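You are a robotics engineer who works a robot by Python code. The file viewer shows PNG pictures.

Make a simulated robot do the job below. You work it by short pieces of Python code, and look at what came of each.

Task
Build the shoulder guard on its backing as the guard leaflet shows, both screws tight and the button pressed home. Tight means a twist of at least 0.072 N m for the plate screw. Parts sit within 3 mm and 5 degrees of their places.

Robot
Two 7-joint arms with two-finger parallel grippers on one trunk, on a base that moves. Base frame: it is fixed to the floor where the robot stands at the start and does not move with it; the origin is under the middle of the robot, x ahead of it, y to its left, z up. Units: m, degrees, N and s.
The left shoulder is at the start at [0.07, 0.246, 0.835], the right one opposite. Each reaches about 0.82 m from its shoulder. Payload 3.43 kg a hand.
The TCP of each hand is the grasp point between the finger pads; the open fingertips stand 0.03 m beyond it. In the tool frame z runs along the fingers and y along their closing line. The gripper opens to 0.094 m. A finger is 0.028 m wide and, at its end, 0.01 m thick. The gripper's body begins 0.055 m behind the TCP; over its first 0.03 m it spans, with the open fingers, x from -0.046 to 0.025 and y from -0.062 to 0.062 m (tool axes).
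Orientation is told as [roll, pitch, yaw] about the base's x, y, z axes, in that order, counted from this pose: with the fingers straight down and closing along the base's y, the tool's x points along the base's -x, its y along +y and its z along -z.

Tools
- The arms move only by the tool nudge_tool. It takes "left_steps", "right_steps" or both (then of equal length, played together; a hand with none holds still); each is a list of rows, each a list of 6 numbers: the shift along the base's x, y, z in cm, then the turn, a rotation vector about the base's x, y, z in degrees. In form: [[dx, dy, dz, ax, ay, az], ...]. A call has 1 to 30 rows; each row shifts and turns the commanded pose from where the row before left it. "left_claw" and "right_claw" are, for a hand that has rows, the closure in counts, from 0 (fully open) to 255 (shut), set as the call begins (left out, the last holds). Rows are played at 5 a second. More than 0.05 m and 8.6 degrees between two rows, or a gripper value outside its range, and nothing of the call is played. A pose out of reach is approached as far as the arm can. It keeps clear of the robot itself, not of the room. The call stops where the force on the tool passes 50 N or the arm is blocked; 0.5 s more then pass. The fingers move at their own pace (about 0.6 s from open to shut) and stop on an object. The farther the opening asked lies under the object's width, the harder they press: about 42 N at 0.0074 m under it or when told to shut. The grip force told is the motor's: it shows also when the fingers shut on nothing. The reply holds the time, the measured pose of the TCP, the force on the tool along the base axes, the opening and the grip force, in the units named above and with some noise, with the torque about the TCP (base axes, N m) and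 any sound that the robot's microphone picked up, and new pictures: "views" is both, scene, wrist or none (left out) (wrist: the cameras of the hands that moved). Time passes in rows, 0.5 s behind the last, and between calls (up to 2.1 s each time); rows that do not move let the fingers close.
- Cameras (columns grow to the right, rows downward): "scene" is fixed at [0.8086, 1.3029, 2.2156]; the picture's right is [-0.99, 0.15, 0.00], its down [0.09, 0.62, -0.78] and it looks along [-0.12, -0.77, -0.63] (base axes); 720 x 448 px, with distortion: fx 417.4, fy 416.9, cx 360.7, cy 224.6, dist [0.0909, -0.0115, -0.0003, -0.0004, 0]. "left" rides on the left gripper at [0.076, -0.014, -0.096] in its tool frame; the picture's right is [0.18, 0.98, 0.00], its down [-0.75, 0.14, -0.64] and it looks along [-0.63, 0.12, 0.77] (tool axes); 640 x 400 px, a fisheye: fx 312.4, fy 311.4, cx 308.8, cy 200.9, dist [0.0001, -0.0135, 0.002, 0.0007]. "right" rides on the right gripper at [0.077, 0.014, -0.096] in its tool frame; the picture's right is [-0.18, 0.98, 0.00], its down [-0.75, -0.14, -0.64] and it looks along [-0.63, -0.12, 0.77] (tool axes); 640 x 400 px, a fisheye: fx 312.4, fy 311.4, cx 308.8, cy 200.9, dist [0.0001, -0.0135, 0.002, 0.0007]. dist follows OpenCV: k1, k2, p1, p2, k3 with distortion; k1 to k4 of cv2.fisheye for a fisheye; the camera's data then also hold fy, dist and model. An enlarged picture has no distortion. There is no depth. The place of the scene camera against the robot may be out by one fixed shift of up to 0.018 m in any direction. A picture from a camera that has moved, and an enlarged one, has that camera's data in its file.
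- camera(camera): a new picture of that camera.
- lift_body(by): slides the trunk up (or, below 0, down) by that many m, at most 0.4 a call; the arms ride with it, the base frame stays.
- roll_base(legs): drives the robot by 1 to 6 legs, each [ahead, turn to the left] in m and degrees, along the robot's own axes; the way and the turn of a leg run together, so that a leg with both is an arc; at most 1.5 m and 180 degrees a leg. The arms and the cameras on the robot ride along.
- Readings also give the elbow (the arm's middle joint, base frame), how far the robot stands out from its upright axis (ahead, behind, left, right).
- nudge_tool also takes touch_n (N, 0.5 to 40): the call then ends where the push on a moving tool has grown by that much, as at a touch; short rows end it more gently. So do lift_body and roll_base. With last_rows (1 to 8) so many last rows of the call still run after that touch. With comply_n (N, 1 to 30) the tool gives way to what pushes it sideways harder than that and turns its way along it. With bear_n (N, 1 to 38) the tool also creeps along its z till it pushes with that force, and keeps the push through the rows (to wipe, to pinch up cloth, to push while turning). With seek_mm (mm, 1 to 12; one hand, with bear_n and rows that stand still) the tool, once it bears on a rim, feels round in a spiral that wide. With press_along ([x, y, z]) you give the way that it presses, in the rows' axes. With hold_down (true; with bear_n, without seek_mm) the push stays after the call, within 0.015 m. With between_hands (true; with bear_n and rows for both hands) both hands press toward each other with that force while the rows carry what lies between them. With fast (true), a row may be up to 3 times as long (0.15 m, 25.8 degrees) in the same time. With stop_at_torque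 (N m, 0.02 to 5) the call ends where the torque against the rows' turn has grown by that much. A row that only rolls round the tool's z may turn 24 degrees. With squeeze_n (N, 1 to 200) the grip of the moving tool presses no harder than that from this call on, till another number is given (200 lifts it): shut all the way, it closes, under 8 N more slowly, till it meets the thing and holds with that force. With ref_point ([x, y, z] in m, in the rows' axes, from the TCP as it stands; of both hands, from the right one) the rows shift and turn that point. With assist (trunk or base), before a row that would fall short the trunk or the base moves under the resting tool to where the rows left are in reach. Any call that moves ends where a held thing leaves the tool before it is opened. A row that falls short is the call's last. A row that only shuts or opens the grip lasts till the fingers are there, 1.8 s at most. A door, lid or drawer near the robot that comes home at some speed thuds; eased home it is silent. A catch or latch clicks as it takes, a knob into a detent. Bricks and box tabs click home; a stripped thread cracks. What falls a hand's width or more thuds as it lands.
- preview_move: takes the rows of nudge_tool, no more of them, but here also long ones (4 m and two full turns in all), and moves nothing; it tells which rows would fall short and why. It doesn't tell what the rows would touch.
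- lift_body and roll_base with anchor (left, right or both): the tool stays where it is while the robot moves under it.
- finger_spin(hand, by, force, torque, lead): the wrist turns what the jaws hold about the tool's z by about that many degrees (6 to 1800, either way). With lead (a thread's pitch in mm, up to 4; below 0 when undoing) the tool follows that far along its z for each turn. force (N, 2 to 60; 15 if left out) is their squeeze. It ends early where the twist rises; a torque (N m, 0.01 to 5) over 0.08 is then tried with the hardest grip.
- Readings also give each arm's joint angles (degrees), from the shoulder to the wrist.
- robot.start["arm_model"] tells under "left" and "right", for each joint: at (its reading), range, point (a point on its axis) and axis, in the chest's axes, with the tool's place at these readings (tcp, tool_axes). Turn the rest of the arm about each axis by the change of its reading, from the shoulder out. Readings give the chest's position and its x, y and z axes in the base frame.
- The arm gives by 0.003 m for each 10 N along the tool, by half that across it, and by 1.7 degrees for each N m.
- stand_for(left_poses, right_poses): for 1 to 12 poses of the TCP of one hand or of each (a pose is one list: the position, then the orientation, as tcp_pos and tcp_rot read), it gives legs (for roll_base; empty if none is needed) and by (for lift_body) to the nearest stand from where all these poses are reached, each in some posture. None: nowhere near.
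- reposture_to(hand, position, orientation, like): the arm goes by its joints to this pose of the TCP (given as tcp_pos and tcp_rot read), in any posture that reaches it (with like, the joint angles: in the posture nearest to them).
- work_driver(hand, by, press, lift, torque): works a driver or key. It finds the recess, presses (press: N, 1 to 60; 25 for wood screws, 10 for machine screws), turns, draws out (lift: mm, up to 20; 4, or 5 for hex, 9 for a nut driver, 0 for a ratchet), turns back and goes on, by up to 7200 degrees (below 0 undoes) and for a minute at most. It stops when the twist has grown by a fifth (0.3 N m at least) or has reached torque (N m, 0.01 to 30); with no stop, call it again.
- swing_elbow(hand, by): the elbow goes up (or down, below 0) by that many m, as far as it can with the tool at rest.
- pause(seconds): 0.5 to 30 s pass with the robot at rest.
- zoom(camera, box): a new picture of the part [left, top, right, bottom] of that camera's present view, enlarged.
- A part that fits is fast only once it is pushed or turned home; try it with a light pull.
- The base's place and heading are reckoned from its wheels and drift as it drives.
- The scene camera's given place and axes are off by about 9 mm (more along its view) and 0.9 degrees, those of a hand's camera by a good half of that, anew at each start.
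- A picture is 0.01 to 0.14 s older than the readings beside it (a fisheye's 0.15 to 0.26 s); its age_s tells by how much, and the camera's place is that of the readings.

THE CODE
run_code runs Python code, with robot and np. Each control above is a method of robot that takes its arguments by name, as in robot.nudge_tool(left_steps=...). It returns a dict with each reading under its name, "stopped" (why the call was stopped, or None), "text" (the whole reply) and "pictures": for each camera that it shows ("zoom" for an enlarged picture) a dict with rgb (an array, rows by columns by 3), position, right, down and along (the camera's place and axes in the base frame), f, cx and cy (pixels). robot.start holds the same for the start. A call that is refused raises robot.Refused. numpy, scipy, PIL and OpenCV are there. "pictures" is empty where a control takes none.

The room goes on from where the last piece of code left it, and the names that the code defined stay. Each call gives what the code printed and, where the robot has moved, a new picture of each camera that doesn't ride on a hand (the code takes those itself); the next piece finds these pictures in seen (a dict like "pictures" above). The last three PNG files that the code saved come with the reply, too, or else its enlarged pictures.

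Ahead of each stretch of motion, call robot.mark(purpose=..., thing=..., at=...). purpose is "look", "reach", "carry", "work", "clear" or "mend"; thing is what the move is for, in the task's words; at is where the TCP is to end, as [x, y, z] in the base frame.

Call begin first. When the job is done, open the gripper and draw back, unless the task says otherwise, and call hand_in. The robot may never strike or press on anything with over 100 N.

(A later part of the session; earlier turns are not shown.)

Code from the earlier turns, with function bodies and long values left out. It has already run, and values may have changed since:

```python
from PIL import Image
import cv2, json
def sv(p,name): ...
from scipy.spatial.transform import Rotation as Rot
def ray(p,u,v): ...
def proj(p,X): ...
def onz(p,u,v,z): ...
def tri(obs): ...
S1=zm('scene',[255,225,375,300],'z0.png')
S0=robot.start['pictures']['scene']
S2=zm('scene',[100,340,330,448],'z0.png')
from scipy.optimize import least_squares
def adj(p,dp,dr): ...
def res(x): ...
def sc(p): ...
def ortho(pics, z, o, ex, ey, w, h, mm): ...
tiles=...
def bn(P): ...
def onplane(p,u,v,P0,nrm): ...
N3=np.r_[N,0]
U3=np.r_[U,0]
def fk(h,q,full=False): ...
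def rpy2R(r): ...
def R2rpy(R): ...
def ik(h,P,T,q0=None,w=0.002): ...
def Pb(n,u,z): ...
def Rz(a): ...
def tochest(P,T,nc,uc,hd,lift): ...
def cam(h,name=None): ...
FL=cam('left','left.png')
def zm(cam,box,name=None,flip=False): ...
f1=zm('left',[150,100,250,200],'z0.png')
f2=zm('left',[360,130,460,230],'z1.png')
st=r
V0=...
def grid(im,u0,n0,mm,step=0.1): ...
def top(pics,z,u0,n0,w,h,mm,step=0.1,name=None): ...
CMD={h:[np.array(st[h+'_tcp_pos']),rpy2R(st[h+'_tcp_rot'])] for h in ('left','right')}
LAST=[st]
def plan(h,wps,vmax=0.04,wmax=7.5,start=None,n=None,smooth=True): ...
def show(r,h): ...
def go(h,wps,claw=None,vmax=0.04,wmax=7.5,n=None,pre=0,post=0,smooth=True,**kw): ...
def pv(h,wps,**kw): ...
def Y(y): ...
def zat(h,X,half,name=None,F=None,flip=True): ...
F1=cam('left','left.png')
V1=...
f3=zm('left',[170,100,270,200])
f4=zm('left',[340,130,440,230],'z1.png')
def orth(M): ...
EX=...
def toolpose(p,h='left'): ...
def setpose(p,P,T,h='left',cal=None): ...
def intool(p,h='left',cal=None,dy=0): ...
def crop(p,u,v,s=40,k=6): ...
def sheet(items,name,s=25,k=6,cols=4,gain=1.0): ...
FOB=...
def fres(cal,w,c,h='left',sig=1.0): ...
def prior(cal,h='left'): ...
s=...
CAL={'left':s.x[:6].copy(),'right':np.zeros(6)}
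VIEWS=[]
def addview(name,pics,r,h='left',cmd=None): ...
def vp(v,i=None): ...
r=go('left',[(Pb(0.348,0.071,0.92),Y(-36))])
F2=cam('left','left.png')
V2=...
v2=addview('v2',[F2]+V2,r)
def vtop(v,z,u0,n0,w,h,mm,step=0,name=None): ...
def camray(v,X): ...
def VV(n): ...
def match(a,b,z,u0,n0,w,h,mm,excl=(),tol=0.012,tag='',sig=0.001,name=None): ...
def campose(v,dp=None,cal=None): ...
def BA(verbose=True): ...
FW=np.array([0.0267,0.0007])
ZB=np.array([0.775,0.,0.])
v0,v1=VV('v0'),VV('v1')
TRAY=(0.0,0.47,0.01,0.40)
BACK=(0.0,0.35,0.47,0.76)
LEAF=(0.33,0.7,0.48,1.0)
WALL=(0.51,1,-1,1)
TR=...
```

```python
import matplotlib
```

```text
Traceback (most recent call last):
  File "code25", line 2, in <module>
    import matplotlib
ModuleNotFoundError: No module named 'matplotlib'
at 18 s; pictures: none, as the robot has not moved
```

```python
def hmap(v,z,u0,n0,w,h,mm,name,sel=lambda t:True):
    im=vtop(v,z,u0,n0,w,h,mm); done=[]
    for t in TR:
        if t['e']<1.0 and sel(t):
            n,u,zz=bn(t['X']); j,i=int((u0-u)*1000/mm),int((n0-n)*1000/mm)
            if all(abs(j-a)>28 or abs(i-b)>10 for a,b in done):
                done.append((j,i)); cv2.circle(im,(j,i),2,(0,255,0),-1); cv2.putText(im,f'{(zz-0.7)*1000:.1f}',(j+3,i),0,0.38,(255,255,255))
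    Image.fromarray(im).save(name)
hmap(v2,0.80,0.40,0.48,1100,1000,0.35,'z0.png',lambda t:t['obs'][1][0]=='v2')
sv(V2[7],'z1.png'); sv(V2[8],'z2.png')
```

```text
at 18 s; pictures: z0.png, z1.png, z2.png
```

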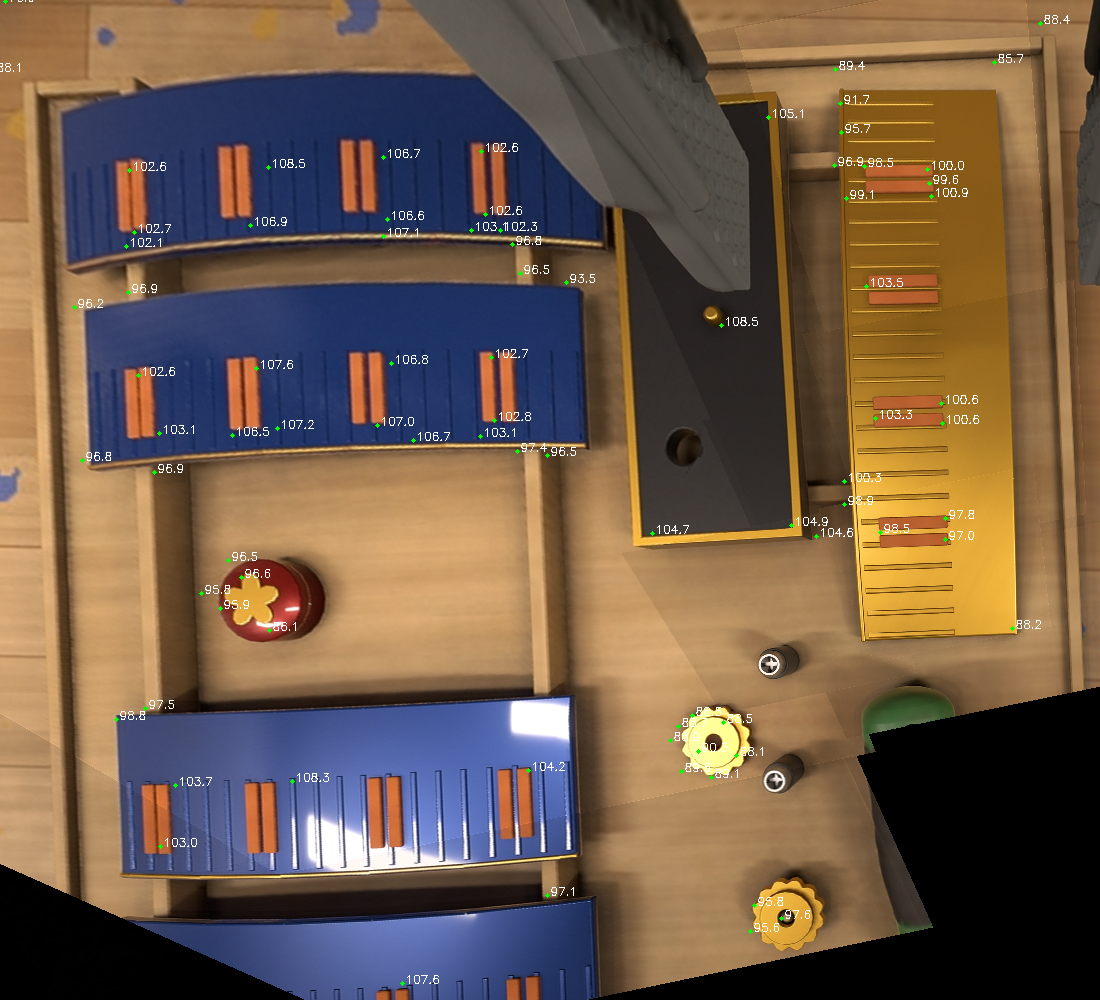

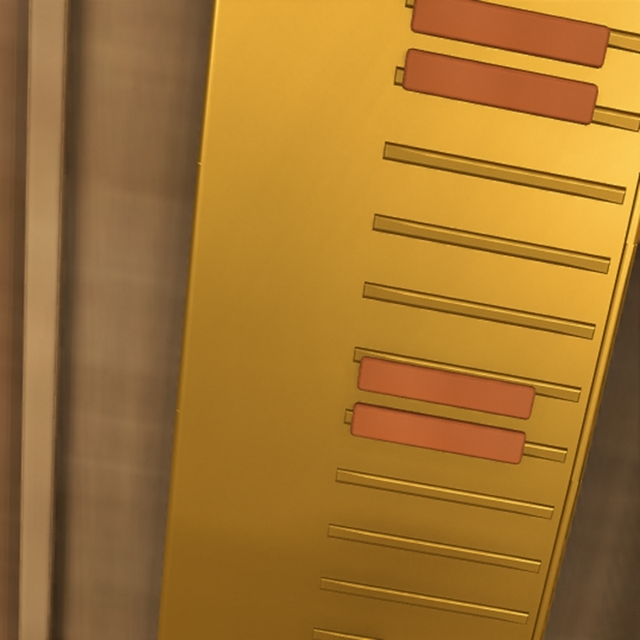

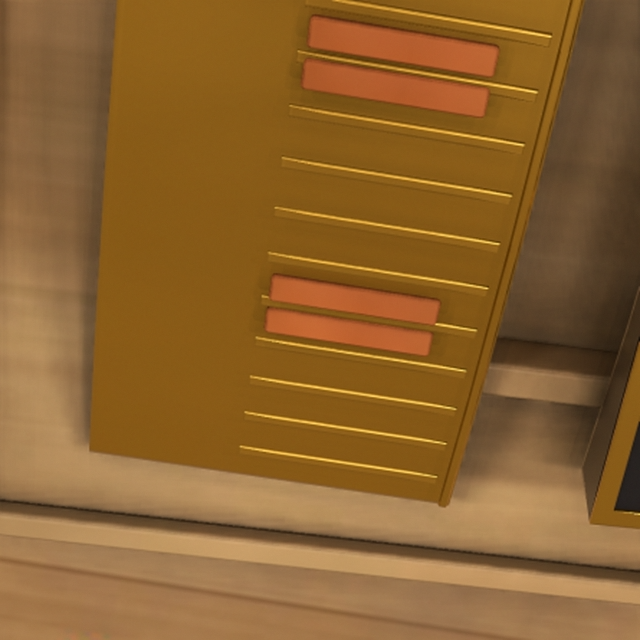

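```python
FR=cam('right')
V0r=[zm('right',b) for b in ([480,0,620,130],[510,0,590,70],[500,0,560,10],[530,40,590,100],[515,10,565,60],[560,0,630,10],[480,0,530,10])]
vr=addview('r0',[FR]+V0r,st,'right',cmd=[np.array(st['right_tcp_pos']),rpy2R(st['right_tcp_rot'])])
for b in (v0,v1):
    t1=match(vr,b,0.777,0.6,0.55,1200,1100,0.5,excl=[TRAY,BACK,LEAF,WALL,(-1,1,-1,0.0),(-1,0,-1,1)],tag='bench',tol=0.015)
    t2=match(vr,b,0.80,0.42,0.5,850,1000,0.5,tag='tray',tol=0.018); print(len(t1),len(t2)); TR+=t1+t2
BA()
ims=[vtop(v,0.79,0.14,0.47,400,900,0.26,step=0) for v in (vr,v1,v2)]
Image.fromarray(np.hstack(ims)).save('z0.png'); sv(V0r[3],'z1.png'); sv(V0r[4],'z2.png')
```

```text
r0 cam-cmd [-1.2  0.4 -0.4] tcp-cmd [0. 0. 0.] rot-cmd [-0.04 -0.06 -0.02]
0 32
4 33
cal L [  5.25   1.09 -11.17  -7.82   0.21   0.53] +- [0.55 0.32 0.83 1.76 1.53 1.28] 
cal R [ -6.91   4.93   9.49  -2.7   -2.01 -17.32] FW [27.3277  0.8192] bench [0.7765 0.0002 0.0001] 0.0016 tracks 516 med e 0.17 bad 110
  v0 [ 0.4  0.1 -0.2 -0.6 -0.6  1.7]
  v1 [-1.1 -0.4  1.2  2.3 -0.4 -0.4]
  v2 [ 0.5  0.3 -0.9 -1.8  0.5 -2.1]
  r0 [ 0.2  0.  -0.1 -0.1 -0.1  0.6]
at 18 s; pictures: z0.png, z1.png, z2.png
```

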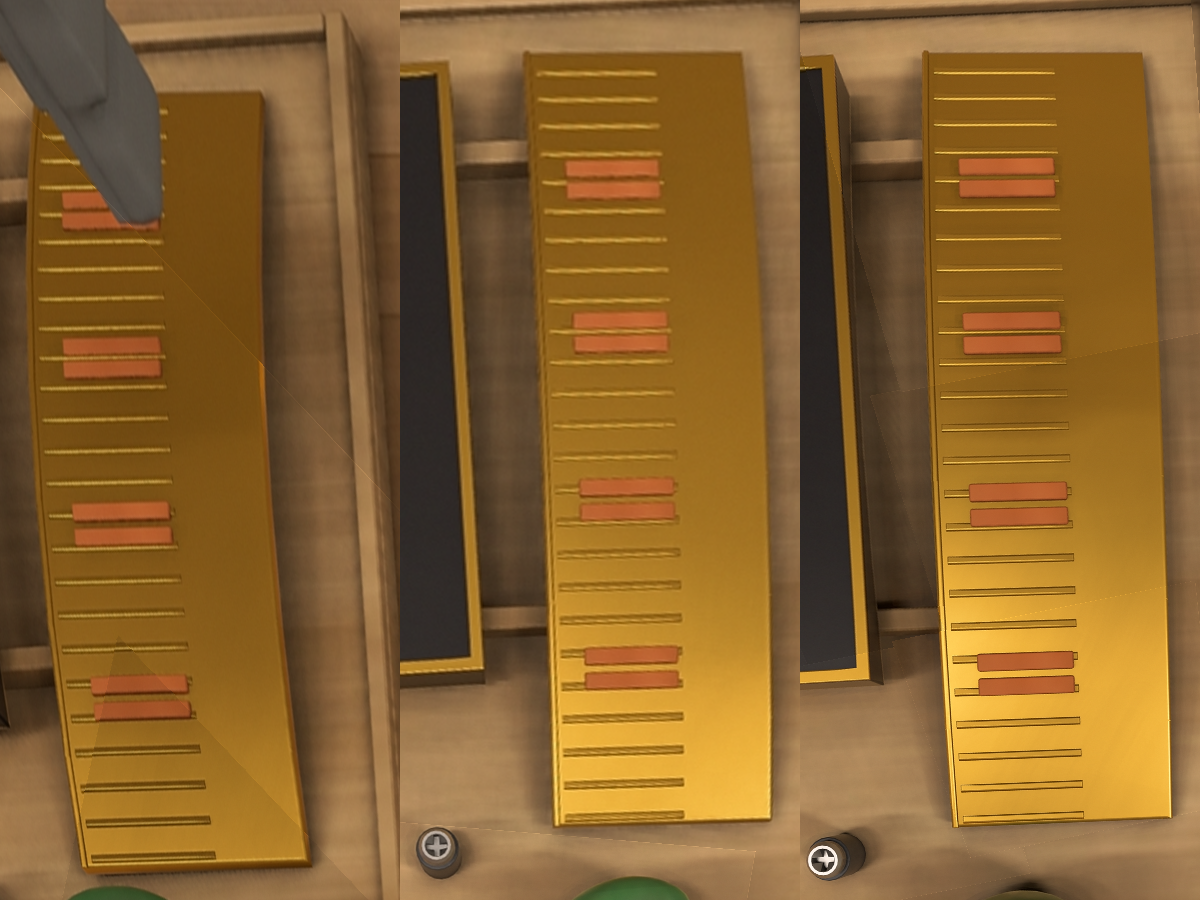

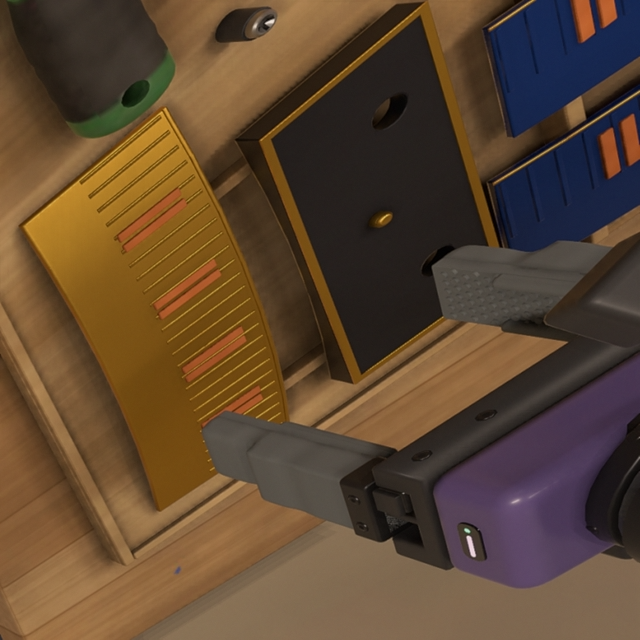

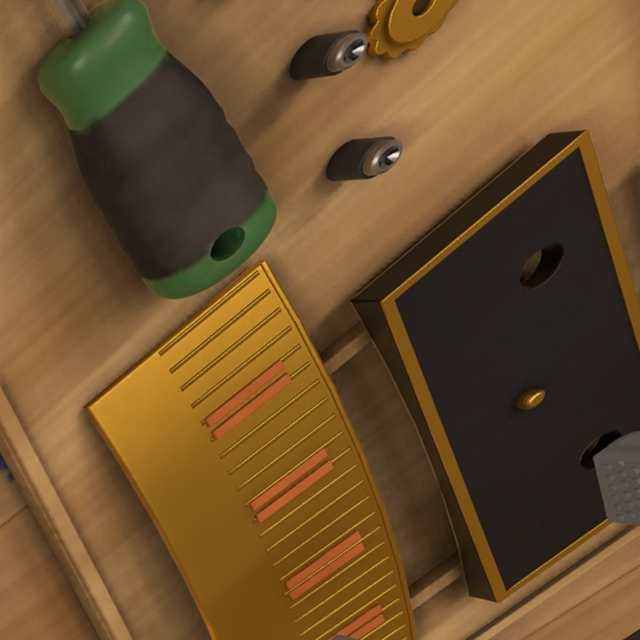

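```python
TR=[t for t in TR if t['obs'][0][0]!='r0' and t['e']<3]
CAL['right']=np.zeros(6); vr['P']=vr['Pm'].copy(); vr['T']=vr['Tm'].copy()
def pixray(p,u,v):
    o,d=ray(p,u,v); return np.array([p['right'],p['down'],p['along']])@d
def opt(v,z,u0,n0,mm,j,i,sig=0.001): return (v['name'],camray(v,Pb(n0-i*mm/1000,u0-j*mm/1000,z))[0],sig)
for (j1,i1),(j2,i2),pr in [((127,52),(124,52),None),((341,52),(342,53),(160,510)),((372,820),(371,817),(22,227)),((154,826),(154,826),(164,108)),((49,61),(35,56),(355,381))]:
    if pr and pr!=(355,381): TR.append(dict(obs=[opt(v1,0.79,0.14,0.47,0.26,j1,i1),opt(v2,0.79,0.14,0.47,0.26,j2,i2),('r0',pixray(V0r[3],*pr),0.002)],tag='tmp'))
g1=zm('right',[130,125,230,225],'z0.png'); g2=zm('right',[380,80,480,180],'z1.png')
BA()
ims=[vtop(v,0.785,0.30,0.53,600,900,0.5,step=0) for v in (vr,v1)]
Image.fromarray(np.hstack(ims)).save('z2.png')
```

```text
cal L [  5.12   0.98 -10.94  -8.38   0.12  -0.11] +- [0.55 0.32 0.83 1.77 1.53 1.29] 
cal R [-9.39 -0.97  5.83  0.21 -7.82  6.38] FW [27.28    0.7564] bench [0.7769 0.0002 0.    ] 0.0016 tracks 441 med e 0.13 bad 0
  v0 [ 0.4  0.1 -0.4 -0.6 -0.5  1.9]
  v1 [-1.  -0.4  1.2  2.3 -0.3 -0.2]
  v2 [ 0.6  0.4 -0.7 -1.8  0.4 -1.9]
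  r0 [ 0.  -0.1  0.  -0.3 -0.1 -0.3]
at 18 s; pictures: z0.png, z1.png, z2.png
```

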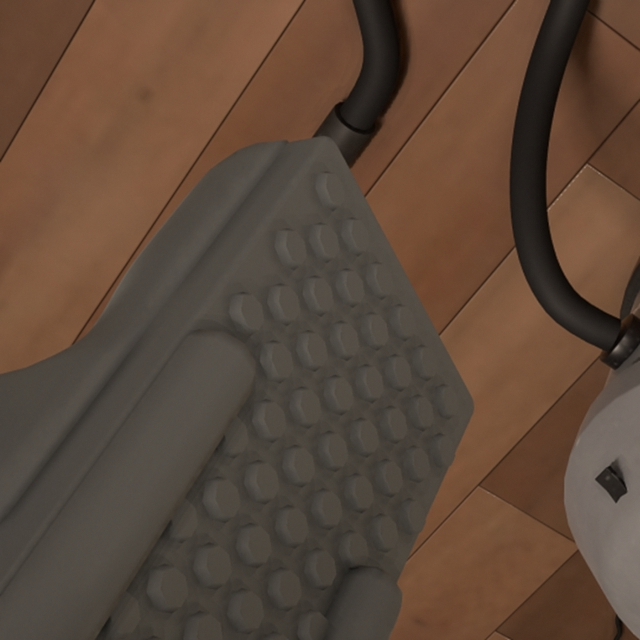

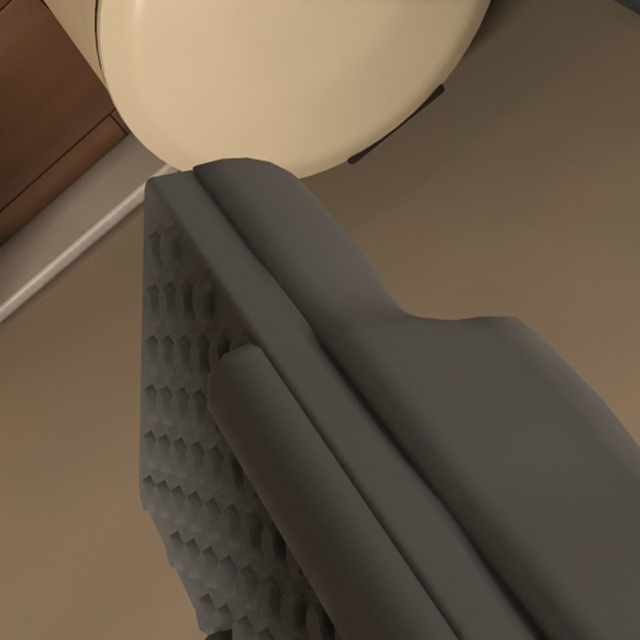

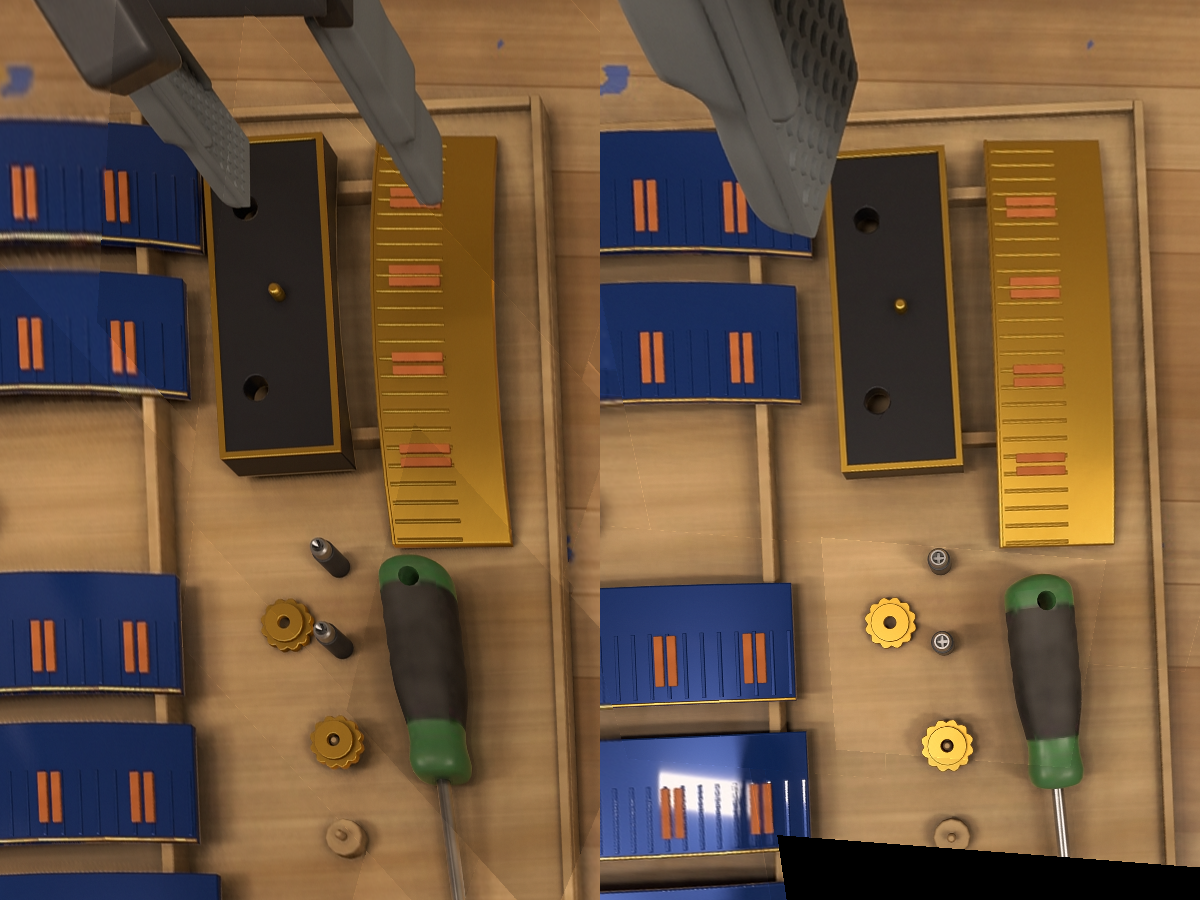

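```python
FOB['right']=[(g1,0.0941,1,-1,333.5,135),(g1,0.0941,-1,-1,475,404),(g2,0.0941,1,1,145.5,179)]
for b in (v0,v1):
    t1=match(vr,b,0.777,0.6,0.55,1200,1100,0.5,excl=[TRAY,BACK,LEAF,WALL,(-1,1,-1,0.0),(-1,0,-1,1)],tag='bench',tol=0.006)
    t2=match(vr,b,0.80,0.42,0.5,850,1000,0.5,tag='tray',tol=0.008); print(len(t1),len(t2)); TR+=t1+t2
BA()
for t in TR:
    if t['tag']=='tmp': print(bn(t['X']),t['e'])
# lame model: own frame: a along the length, b across (towards its upper edge), c up; origin at the top of the crown, middle of the width
def lamept(s,b,c,R):
    s=np.asarray(s,float); return np.stack([(R+c)*np.sin(s/R),b+0*s,(R+c)*np.cos(s/R)-R],-1)
def unroll(pics,O,M,R,c=0.001,Ls=0.11,Wb=0.04,mm=0.15):
    s=np.arange(-Ls,Ls,mm/1000); b=np.arange(Wb,-Wb,-mm/1000); S,Bb=np.meshgrid(s,b)
    P=lamept(S.ravel(),Bb.ravel(),c,R)@M.T+O; out=np.zeros(S.shape+(3,),np.uint8)
    for p in sorted(pics,key=lambda p:p['f']):
        uv=proj(p,P).astype(np.float32); H,W=p['rgb'].shape[:2]
        im=cv2.remap(p['rgb'],uv[:,0].reshape(S.shape),uv[:,1].reshape(S.shape),cv2.INTER_CUBIC)
        m=((uv[:,0]>0)&(uv[:,0]<W-1)&(uv[:,1]>0)&(uv[:,1]<H-1)&((P-p['position'])@p['along']>0)).reshape(S.shape); out[m]=im[m]
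    return out,s,b
def lameM(yaw,tilt=0,roll=0): return Rot.from_euler('ZXY',[yaw,tilt,roll],degrees=True).as_matrix()
Og=Pb(0.356,0.0775,0.8035); Mg=lameM(-37+2.2+180,-2.5)
print(Mg)
ims=[unroll(vp(v),Og,Mg,0.4,mm=0.2,Wb=0.034)[0] for v in (vr,v1,v2)]
Image.fromarray(np.vstack(ims)).save('z0.png')
```

```text
10 77
8 77
cal L [  5.12   1.   -10.95  -8.33   0.08   0.11] +- [0.53 0.29 0.79 1.6  1.49 1.12] 
cal R [-14.05   4.99  12.88  -0.7   -5.29   5.07] FW [27.2609  0.7595] bench [0.7772 0.0001 0.    ] 0.0015 tracks 613 med e 0.13 bad 0
  v0 [ 0.5  0.1 -0.5 -0.7 -0.5  1.7]
  v1 [-1.  -0.4  1.2  2.3 -0.3 -0.3]
  v2 [ 0.6  0.4 -0.6 -1.8  0.4 -2. ]
  r0 [-0.1 -0.1 -0.  -0.3  0.2  0.1]
[0.4576 0.0514 0.7885] 0.42283031831560564
[0.2576 0.0436 0.7882] 0.8935347241888669
[0.2554 0.1001 0.7905] 0.23008537281053018
[[-0.8211 -0.5702 -0.0249]
 [ 0.5707 -0.8204 -0.0358]
 [ 0.     -0.0436  0.999 ]]
at 18 s; pictures: z0.png
```

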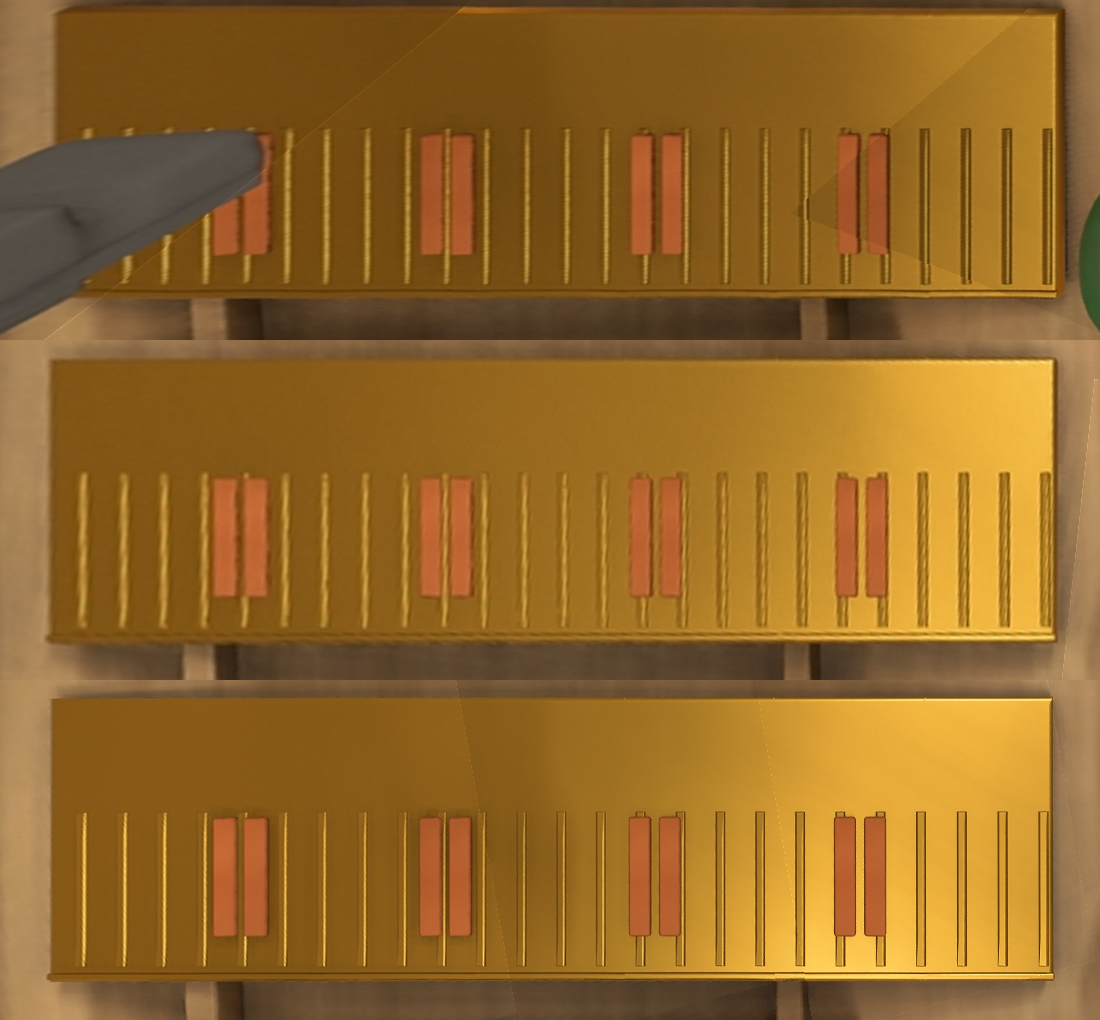

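```python
BARS=np.array([-65.1,-58.9,-24.0,-17.8,17.8,24.0,58.9,65.1])/1000; BC=-0.0075; RL=0.4
def bars(pics,O,M,R=None,tol=0.003):
    R=R or RL; im,s,b=unroll(pics,O,M,R,c=0.0006,Ls=0.08,Wb=0.03,mm=0.15); f=cv2.GaussianBlur(im.astype(np.float32),(0,0),1.0)
    m=((f[...,0]>1.66*f[...,1])&(f[...,0]>1.6*f[...,2])&(f[...,0]>90)&(f[...,1]<2.4*f[...,2])).astype(np.uint8)
    m=cv2.morphologyEx(m,cv2.MORPH_OPEN,np.ones((7,7),np.uint8))
    n,lab,stt,cen=cv2.connectedComponentsWithStats(m); out=[]
    for k in range(1,n):
        ar=stt[k,4]*0.15**2; hh=stt[k,3]*0.15; ww=stt[k,2]*0.15
        if not(22<hh<26.5 and 3.2<ww<6.2 and ar>0.72*hh*ww): continue
        ss=np.interp(cen[k,0],np.arange(len(s)),s); bb=np.interp(cen[k,1],np.arange(len(b)),b); i=np.abs(BARS-ss).argmin()
        if abs(BARS[i]-ss)<tol: out.append((i,lamept(ss,bb,0.0006,R)@M.T+O,hh,ww))
    return out,im
def fitlame(views,O,M,free='xyzw',it=2,R=None,pri=None,quiet=False):
    # views: lists of pictures; free: a,b,c shifts (xyz), w yaw, r roll about b, t tilt about a
    R=R or RL
    for _ in range(it):
        ob=[]
        for pics in views:
            o,_im=bars(pics,O,M,R); ob+=[(i,pics[0]['position'],(X-pics[0]['position'])) for i,X,_,_ in o]
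        idx=['xyztrw'.index(c) for c in free]
        def mk(x):
            d=np.zeros(6); d[idx]=x; return O+M@d[:3], M@Rot.from_rotvec(d[3:]).as_matrix()
        def f(x):
            O2,M2=mk(x); r=[]
            for i,c,d in ob:
                X=lamept(BARS[i],BC,0.0006,R)@M2.T+O2; L=np.linalg.norm(d); r+=list(np.cross(X-c,d/L)/(L*0.0007))
            return np.r_[r,x/(np.array(pri) if pri is not None else 0.05)]
        s=least_squares(f,np.zeros(len(idx)),x_scale=0.001,loss='soft_l1'); O,M=mk(s.x)
    if not quiet: print('bars',len(ob),'rms',np.sqrt(np.mean(s.fun[:-len(idx)]**2)*1.5).round(2),'sd',(np.sqrt(np.diag(np.linalg.inv(s.jac.T@s.jac)))*1000).round(2))
    return O,M
def eul(M): return Rot.from_matrix(M).as_euler('ZXY',degrees=True)
Og=Og+Mg@[0,0.0022,0]
for R in (0.36,0.38,0.40,0.42,0.45):
    O,M=fitlame([vp(v) for v in (vr,v0,v1,v2)],Og,Mg,'xyzrw',R=R); print(R,bn(O),eul(M))
LAMES={}
for k,(n,u) in dict(A=(0.424,0.283),B=(0.350,0.283),C=(0.205,0.277),D=(0.133,0.272),E=(0.062,0.266)).items():
    O,M=fitlame([vp(v) for v in (v0,v1,v2,vr)],Pb(n,u,0.8075),lameM(-127+2),'xyzrw',it=3); LAMES[k]=(O,M); print(k,bn(O),eul(M))
```

```text
bars 30 rms 0.3 sd [0.12 0.05 0.3  3.39 1.16]
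0.36 [0.3562 0.0753 0.8035] [145.2289  -2.4997   0.6581]
bars 30 rms 0.34 sd [0.12 0.05 0.3  3.35 1.16]
0.38 [0.3562 0.0753 0.8034] [145.2258  -2.4999   0.5472]
bars 30 rms 0.35 sd [0.12 0.05 0.29 3.38 1.18]
0.4 [0.3562 0.0753 0.8032] [145.2368  -2.4999   0.4531]
bars 30 rms 0.4 sd [0.12 0.06 0.3  3.49 1.2 ]
0.42 [0.3563 0.0754 0.8031] [145.2367  -2.4999   0.3741]
bars 30 rms 0.51 sd [0.12 0.06 0.31 3.69 1.24]
0.45 [0.3563 0.0754 0.803 ] [145.2477  -2.4999   0.241 ]
bars 12 rms 0.73 sd [0.29 0.35 0.52 7.36 5.14]
A [0.4207 0.2834 0.8067] [-124.3545    0.0063    1.0981]
bars 22 rms 0.4 sd [0.18 0.2  0.42 6.61 3.47]
B [0.3485 0.2864 0.8068] [-124.2297   -0.0033    0.4153]
bars 28 rms 0.49 sd [0.14 0.07 0.19 2.51 1.52]
C [0.2046 0.2802 0.807 ] [-124.5452   -0.0059    0.2528]
bars 11 rms 0.62 sd [0.24 0.15 0.55 8.57 3.42]
D [0.1328 0.2711 0.8065] [-124.5642    0.0048    1.2141]
bars 8 rms 0.37 sd [0.27 0.19 0.6  7.82 3.56]
E [0.0607 0.2679 0.8065] [-124.5624    0.004     1.1761]
at 18 s; pictures: none, as the robot has not moved
```

```python
RL=0.375
Og,Mg=fitlame([vp(v) for v in (vr,v0,v1,v2)],Og,Mg,'xyzw')
for v in (v1,v2): print((bn(v['P'])-bn(v['cmd'][0]))*1000,np.degrees(Rot.from_matrix(v['T']@v['cmd'][1].T).as_rotvec()))
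CMD['left'][0]=CMD['left'][0]+N3*0.0009
tg=Og.copy(); tg[2]=0.829
r=go('left',[(tg+[0,0,0.035],Y(-34.8)),(tg,Y(-34.8))],vmax=0.025)
def stdview(name,r,h='left',extra=()):
    F=cam(h); bx=[[200,0,400,10],[400,0,600,10],[20,0,220,10],[190,40,410,260],[250,0,370,10],[250,10,370,130],[250,100,370,220]]+list(extra)
    return addview(name,[F]+[zm(h,b) for b in bx],r,h)
v3=stdview('v3',r,extra=[[400,20,600,220]])
sv(v3['pics'][4],'z0.png')
Image.fromarray(unroll(vp(v3),Og,Mg,RL,mm=0.2,Wb=0.045)[0]).save('z1.png')
pr=zm('right',[535,45,575,85],'z2.png')
```

```text
bars 30 rms 0.51 sd [0.12 0.06 0.29 1.25]
[ 1.5113  0.0582 -0.2763] [ 0.1302 -0.2644 -0.0789]
[ 0.6878 -0.3697  0.3636] [ 0.1425 -0.016  -0.0831]
left stop: None | nuz [0.3548 0.0747 0.8295] rot [0.0, 0.2, -35.0] | meas-cmd mm [-1.4 -0.6  0.5] | F [-0.5, -0.9, 0.3] M [-0.02, 0.03, 0.01] | open 0.068 0.0 | q [106.8, 1.6, -6.4, 48.6, 25.7, -68.8, 51.0] chest z 1.113
  >> ["left joints allow a turn about the tool's z of: [250.0, -130.0]"]
v3 cam-cmd [-0.5  0.1 -0.7] tcp-cmd [-1.4 -0.6  0.5] rot-cmd [ 0.08  0.15 -0.17]
at 20 s; pictures: scene, z0.png, z1.png, z2.png
```

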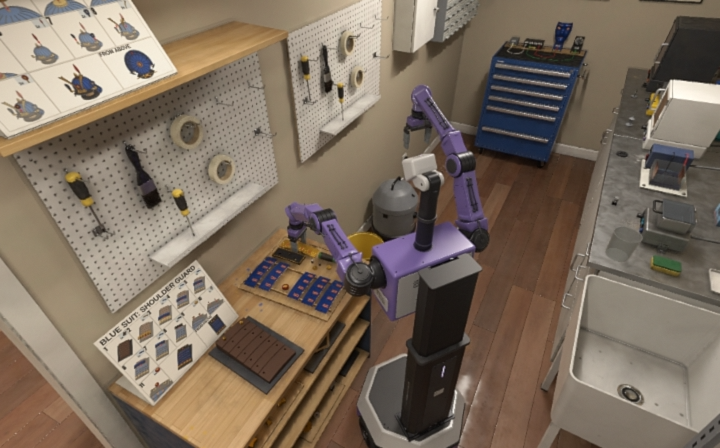

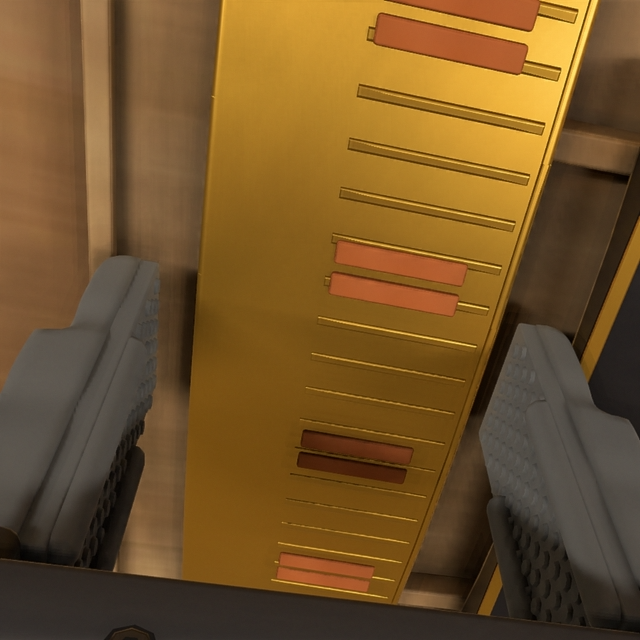

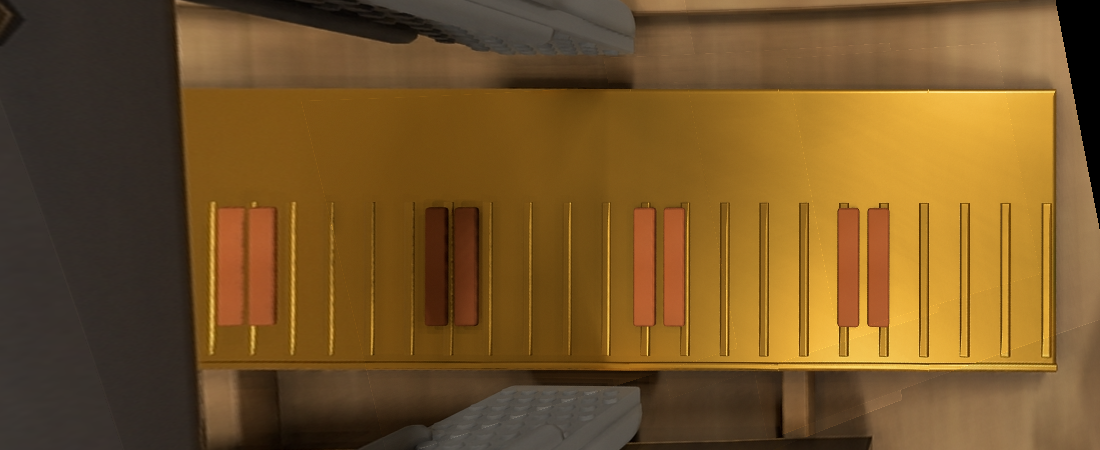

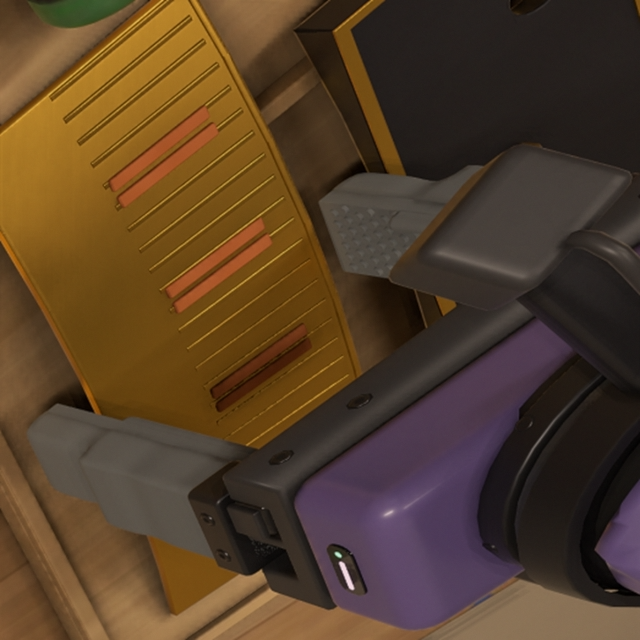

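```python
prc=setpose(pr,vr['P'],vr['T'],'right',CAL['right'])
tipc=lambda v,sx,sy,o: v['P']+v['T']@np.array([sx*FW[0]/2,sy*(o/2+FW[1]),0.03])
print(proj(prc,[tipc(v3,1,1,0.068),tipc(v3,-1,1,0.068)]), proj(prc,tipc(v3,1,1,0.068)+[0,0,0.001]))
uv=proj(vp(v3,4),tipc(v3,1,1,0.068))[0]; print(uv)
X,e=tri([(prc,318.5,203),(vp(v3,4),*uv)]); print(bn(X),e,bn(tipc(v3,1,1,0.068)))
O,M=fitlame([vp(v3)],Og,Mg,'xyzw'); print(bn(O),eul(M),'in tool',v3['T'].T@(O-v3['P']))
sheet([(pr,319,203),(pr,344,271)],'z0.png',cols=2,s=30,k=7,gain=1.4)
```

```text
[[318.6407 196.7508]
 [343.9014 266.4522]] [[321.5446 197.0937]]
[518.4273 322.2283]
[0.3389 0.1074 0.8027] [0.7, 0.7] [0.3402 0.1093 0.7989]
bars 6 rms 0.74 sd [0.1  0.06 0.2  1.1 ]
[0.3554 0.0761 0.804 ] [145.1575  -2.5     -0.0019] in tool [-0.0003  0.001   0.0249]
at 20 s; pictures: z0.png
```

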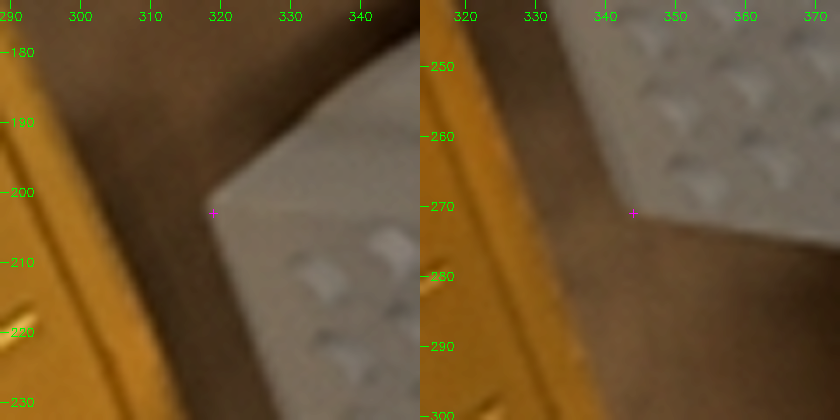

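```python
r=robot.nudge_tool(left_steps=[[0]*6],left_claw=255,squeeze_n=30); LAST.append(r); show(r,'left')
P0=CMD['left'][0]
w=[(P0+[0,0,0.04],Y(-34.8)),(Pb(0.33,0.13,0.915),Y(-28)),(Pb(0.26,0.36,0.93),Y(12)),(Pb(0.19,0.57,0.93),Y(45))]
print(pv('left',w+[(Pb(0.075,0.63,0.87),Y(47)),(Pb(0.075,0.63,0.84),Y(47))]))
F=cam('left'); sv(zm('left',[190,40,410,260]),'z0.png')
```

```text
left stop: None | nuz [0.3549 0.0746 0.8293] rot [0.1, 0.1, -34.7] | meas-cmd mm [-1.2 -0.7  0.3] | F [0.1, -0.1, 0.3] M [-0.05, -0.02, -0.01] | open 0.0555 27.3 | q [106.7, 1.6, -6.5, 48.5, 25.7, -68.9, 51.3] chest z 1.113
  >> ["left joints allow a turn about the tool's z of: [250.0, -130.0]"]
every row is in reach
at 20 s; pictures: scene, z0.png
```

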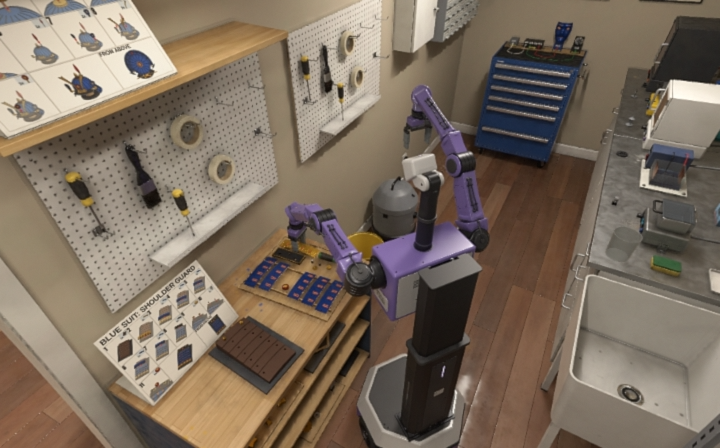

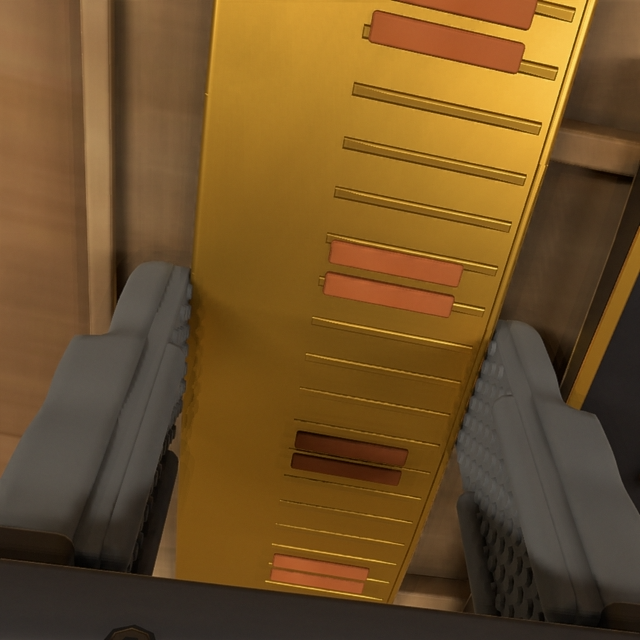

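```python
robot.mark(purpose='carry',thing='gold lame to the bottom row of the backing',at=list(Pb(0.075,0.63,0.845)))
r=go('left',w,vmax=0.035,wmax=7)
v4=stdview('v4',r,extra=[[400,20,600,220],[20,20,220,220],[100,0,220,120],[400,0,520,120],[100,100,220,220],[400,100,520,220]])
sv(v4['pics'][0],'left.png')
vtop(v4,0.815,0.78,0.38,800,950,0.4,step=0.05,name='z0.png');
```

```text
left stop: None | nuz [0.1881 0.5705 0.9308] rot [0.1, 0.0, 44.7] | meas-cmd mm [-1.9  0.5  0.8] | F [0.3, -0.3, -0.9] M [0.02, -0.02, 0.0] | open 0.0555 26.9 | q [157.2, 15.7, -66.0, 118.6, 35.1, -46.9, 47.0] chest z 1.1125
  >> ["left joints allow a turn about the tool's z of: [230.0, -140.0]"]
v4 cam-cmd [-1.4  0.  -0.2] tcp-cmd [-1.9  0.5  0.8] rot-cmd [ 0.01  0.03 -0.28]
at 25 s; pictures: scene, left.png, z0.png
```

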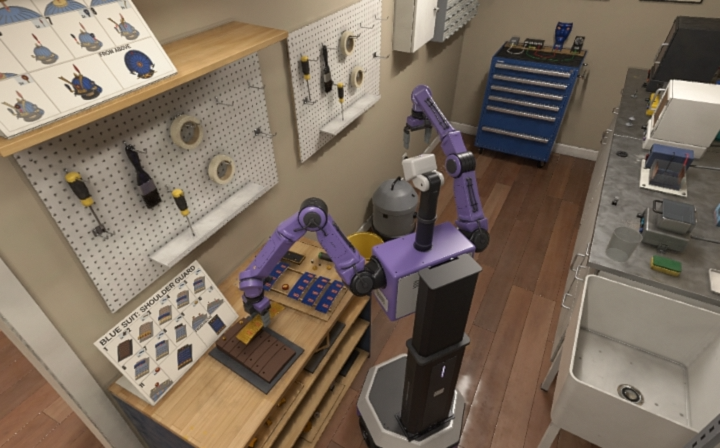

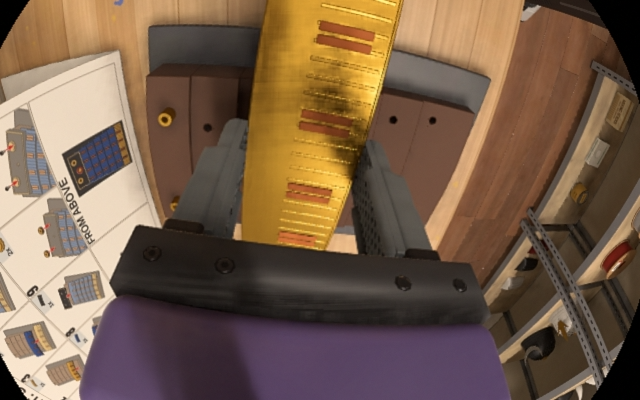

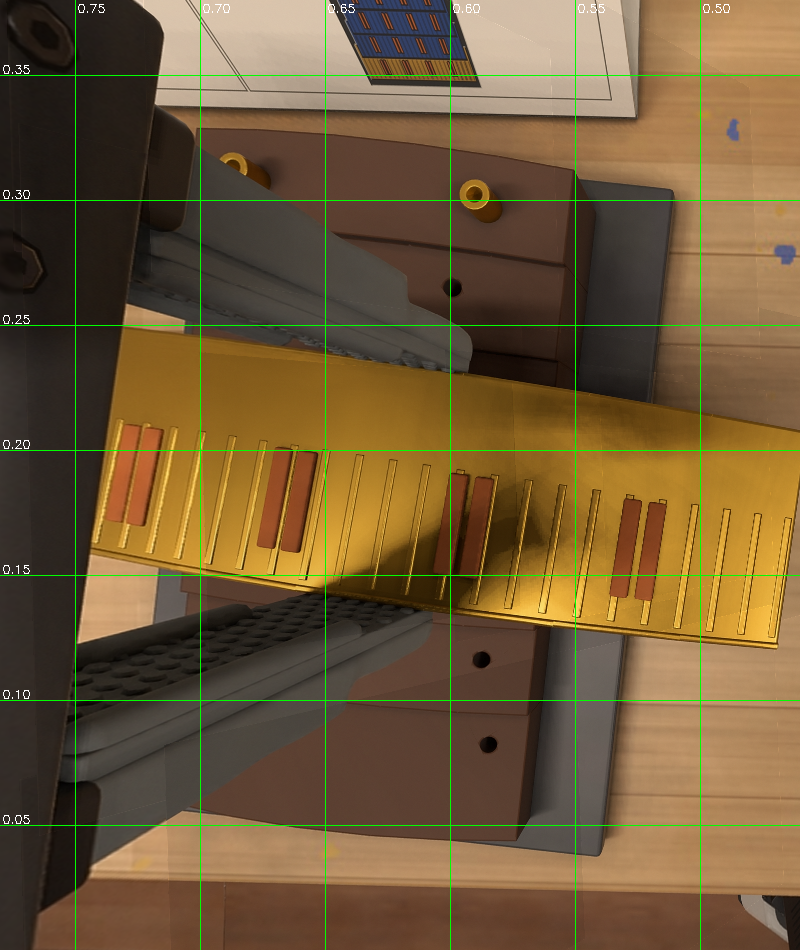

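```python
vs=dict(name='s',h='left',pics=[S0]+tiles+[S1,S2],open=0,sp=0.04,sr=0.03)
P,T=toolpose(sc(S0)); P=P+(-0.021*N3-0.021*U3)
P=P-T@CAL['left'][:3]; T=T@Rot.from_rotvec(-CAL['left'][3:]).as_matrix()
pos0=sc(S0)['position']+(-0.021*N3-0.021*U3); P=pos0-T@(EX['left'][0]+CAL['left'][:3])
vs.update(P=P,T=T,Pm=P.copy(),Tm=T.copy(),cmd=(P,T)); VIEWS.append(vs)
for b in (v0,v1):
    t1=match(vs,b,0.777,0.6,0.55,860,800,0.7,excl=[TRAY,BACK,LEAF,WALL,(-1,1,-1,0.0),(-1,0,-1,1)],tag='bench',tol=0.014)
    t2=match(vs,b,0.80,0.42,0.5,600,720,0.7,tag='tray',tol=0.014); print(len(t1),len(t2)); TR+=t1+t2
for b in (v0,v1):
    t1=match(v4,b,0.777,0.56,0.55,450,1100,0.5,excl=[TRAY,(0,0.33,0.5,1),(0.33,1,0.5,1),WALL,(-1,0,-1,1)],tag='bench',tol=0.006); print(len(t1)); TR+=t1
for b in (v1,v2):
    t1=match(v3,b,0.795,0.42,0.5,850,1000,0.5,tag='tray',tol=0.006); print(len(t1)); TR+=t1
BA(); TR=[t for t in TR if t['e']<2.5]; BA()
ims=[vtop(v,0.815,0.74,0.34,400,620,0.5) for v in (vs,v0,v1)]
Image.fromarray(np.hstack(ims)).save('z0.png')
```

```text
16 35
13 22
42
30
34
65
cal L [  5.03   0.53 -10.96 -11.01   0.67  -0.89] +- [0.48 0.2  0.69 1.08 1.26 0.95] 
cal R [-14.07   4.81  12.78  -1.93  -4.83   4.59] FW [27.26    0.7716] bench [ 0.7784 -0.0001 -0.0002] 0.0011 tracks 870 med e 0.13 bad 3
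  v0 [ 0.  -0.1 -0.2 -0.4  0.1  0.9]
  v1 [-1.  -0.3  1.4  2.5 -0.6 -0.9]
  v2 [ 0.9  1.1 -0.3 -2.4 -0.3 -2.9]
  r0 [-0.1 -0.1 -0.1 -0.3  0.2  0.1]
  v3 [ 0.5 -0.3 -0.2 -0.1  0.4  1.4]
  v4 [-0.3 -0.2 -0.5  0.7  1.   0.6]
  s [ 34.7  -8.7  -5.2   0.8  -3.2 -17.9]
cal L [  5.04   0.53 -10.96 -11.02   0.64  -0.89] +- [0.48 0.2  0.69 1.08 1.26 0.95] 
cal R [-14.07   4.81  12.78  -1.93  -4.85   4.59] FW [27.2613  0.7726] bench [ 0.7784 -0.0001 -0.0002] 0.0011 tracks 859 med e 0.13 bad 0
  v0 [ 0.  -0.1 -0.2 -0.4  0.1  0.9]
  v1 [-1.  -0.3  1.4  2.5 -0.5 -0.9]
  v2 [ 0.9  1.1 -0.3 -2.4 -0.3 -2.9]
  r0 [-0.1 -0.1 -0.1 -0.3  0.2  0.1]
  v3 [ 0.5 -0.3 -0.2 -0.1  0.3  1.3]
  v4 [-0.3 -0.2 -0.5  0.7  1.   0.6]
  s [ 35.2  -8.3  -5.1   0.7  -3.  -18. ]
at 25 s; pictures: z0.png
```

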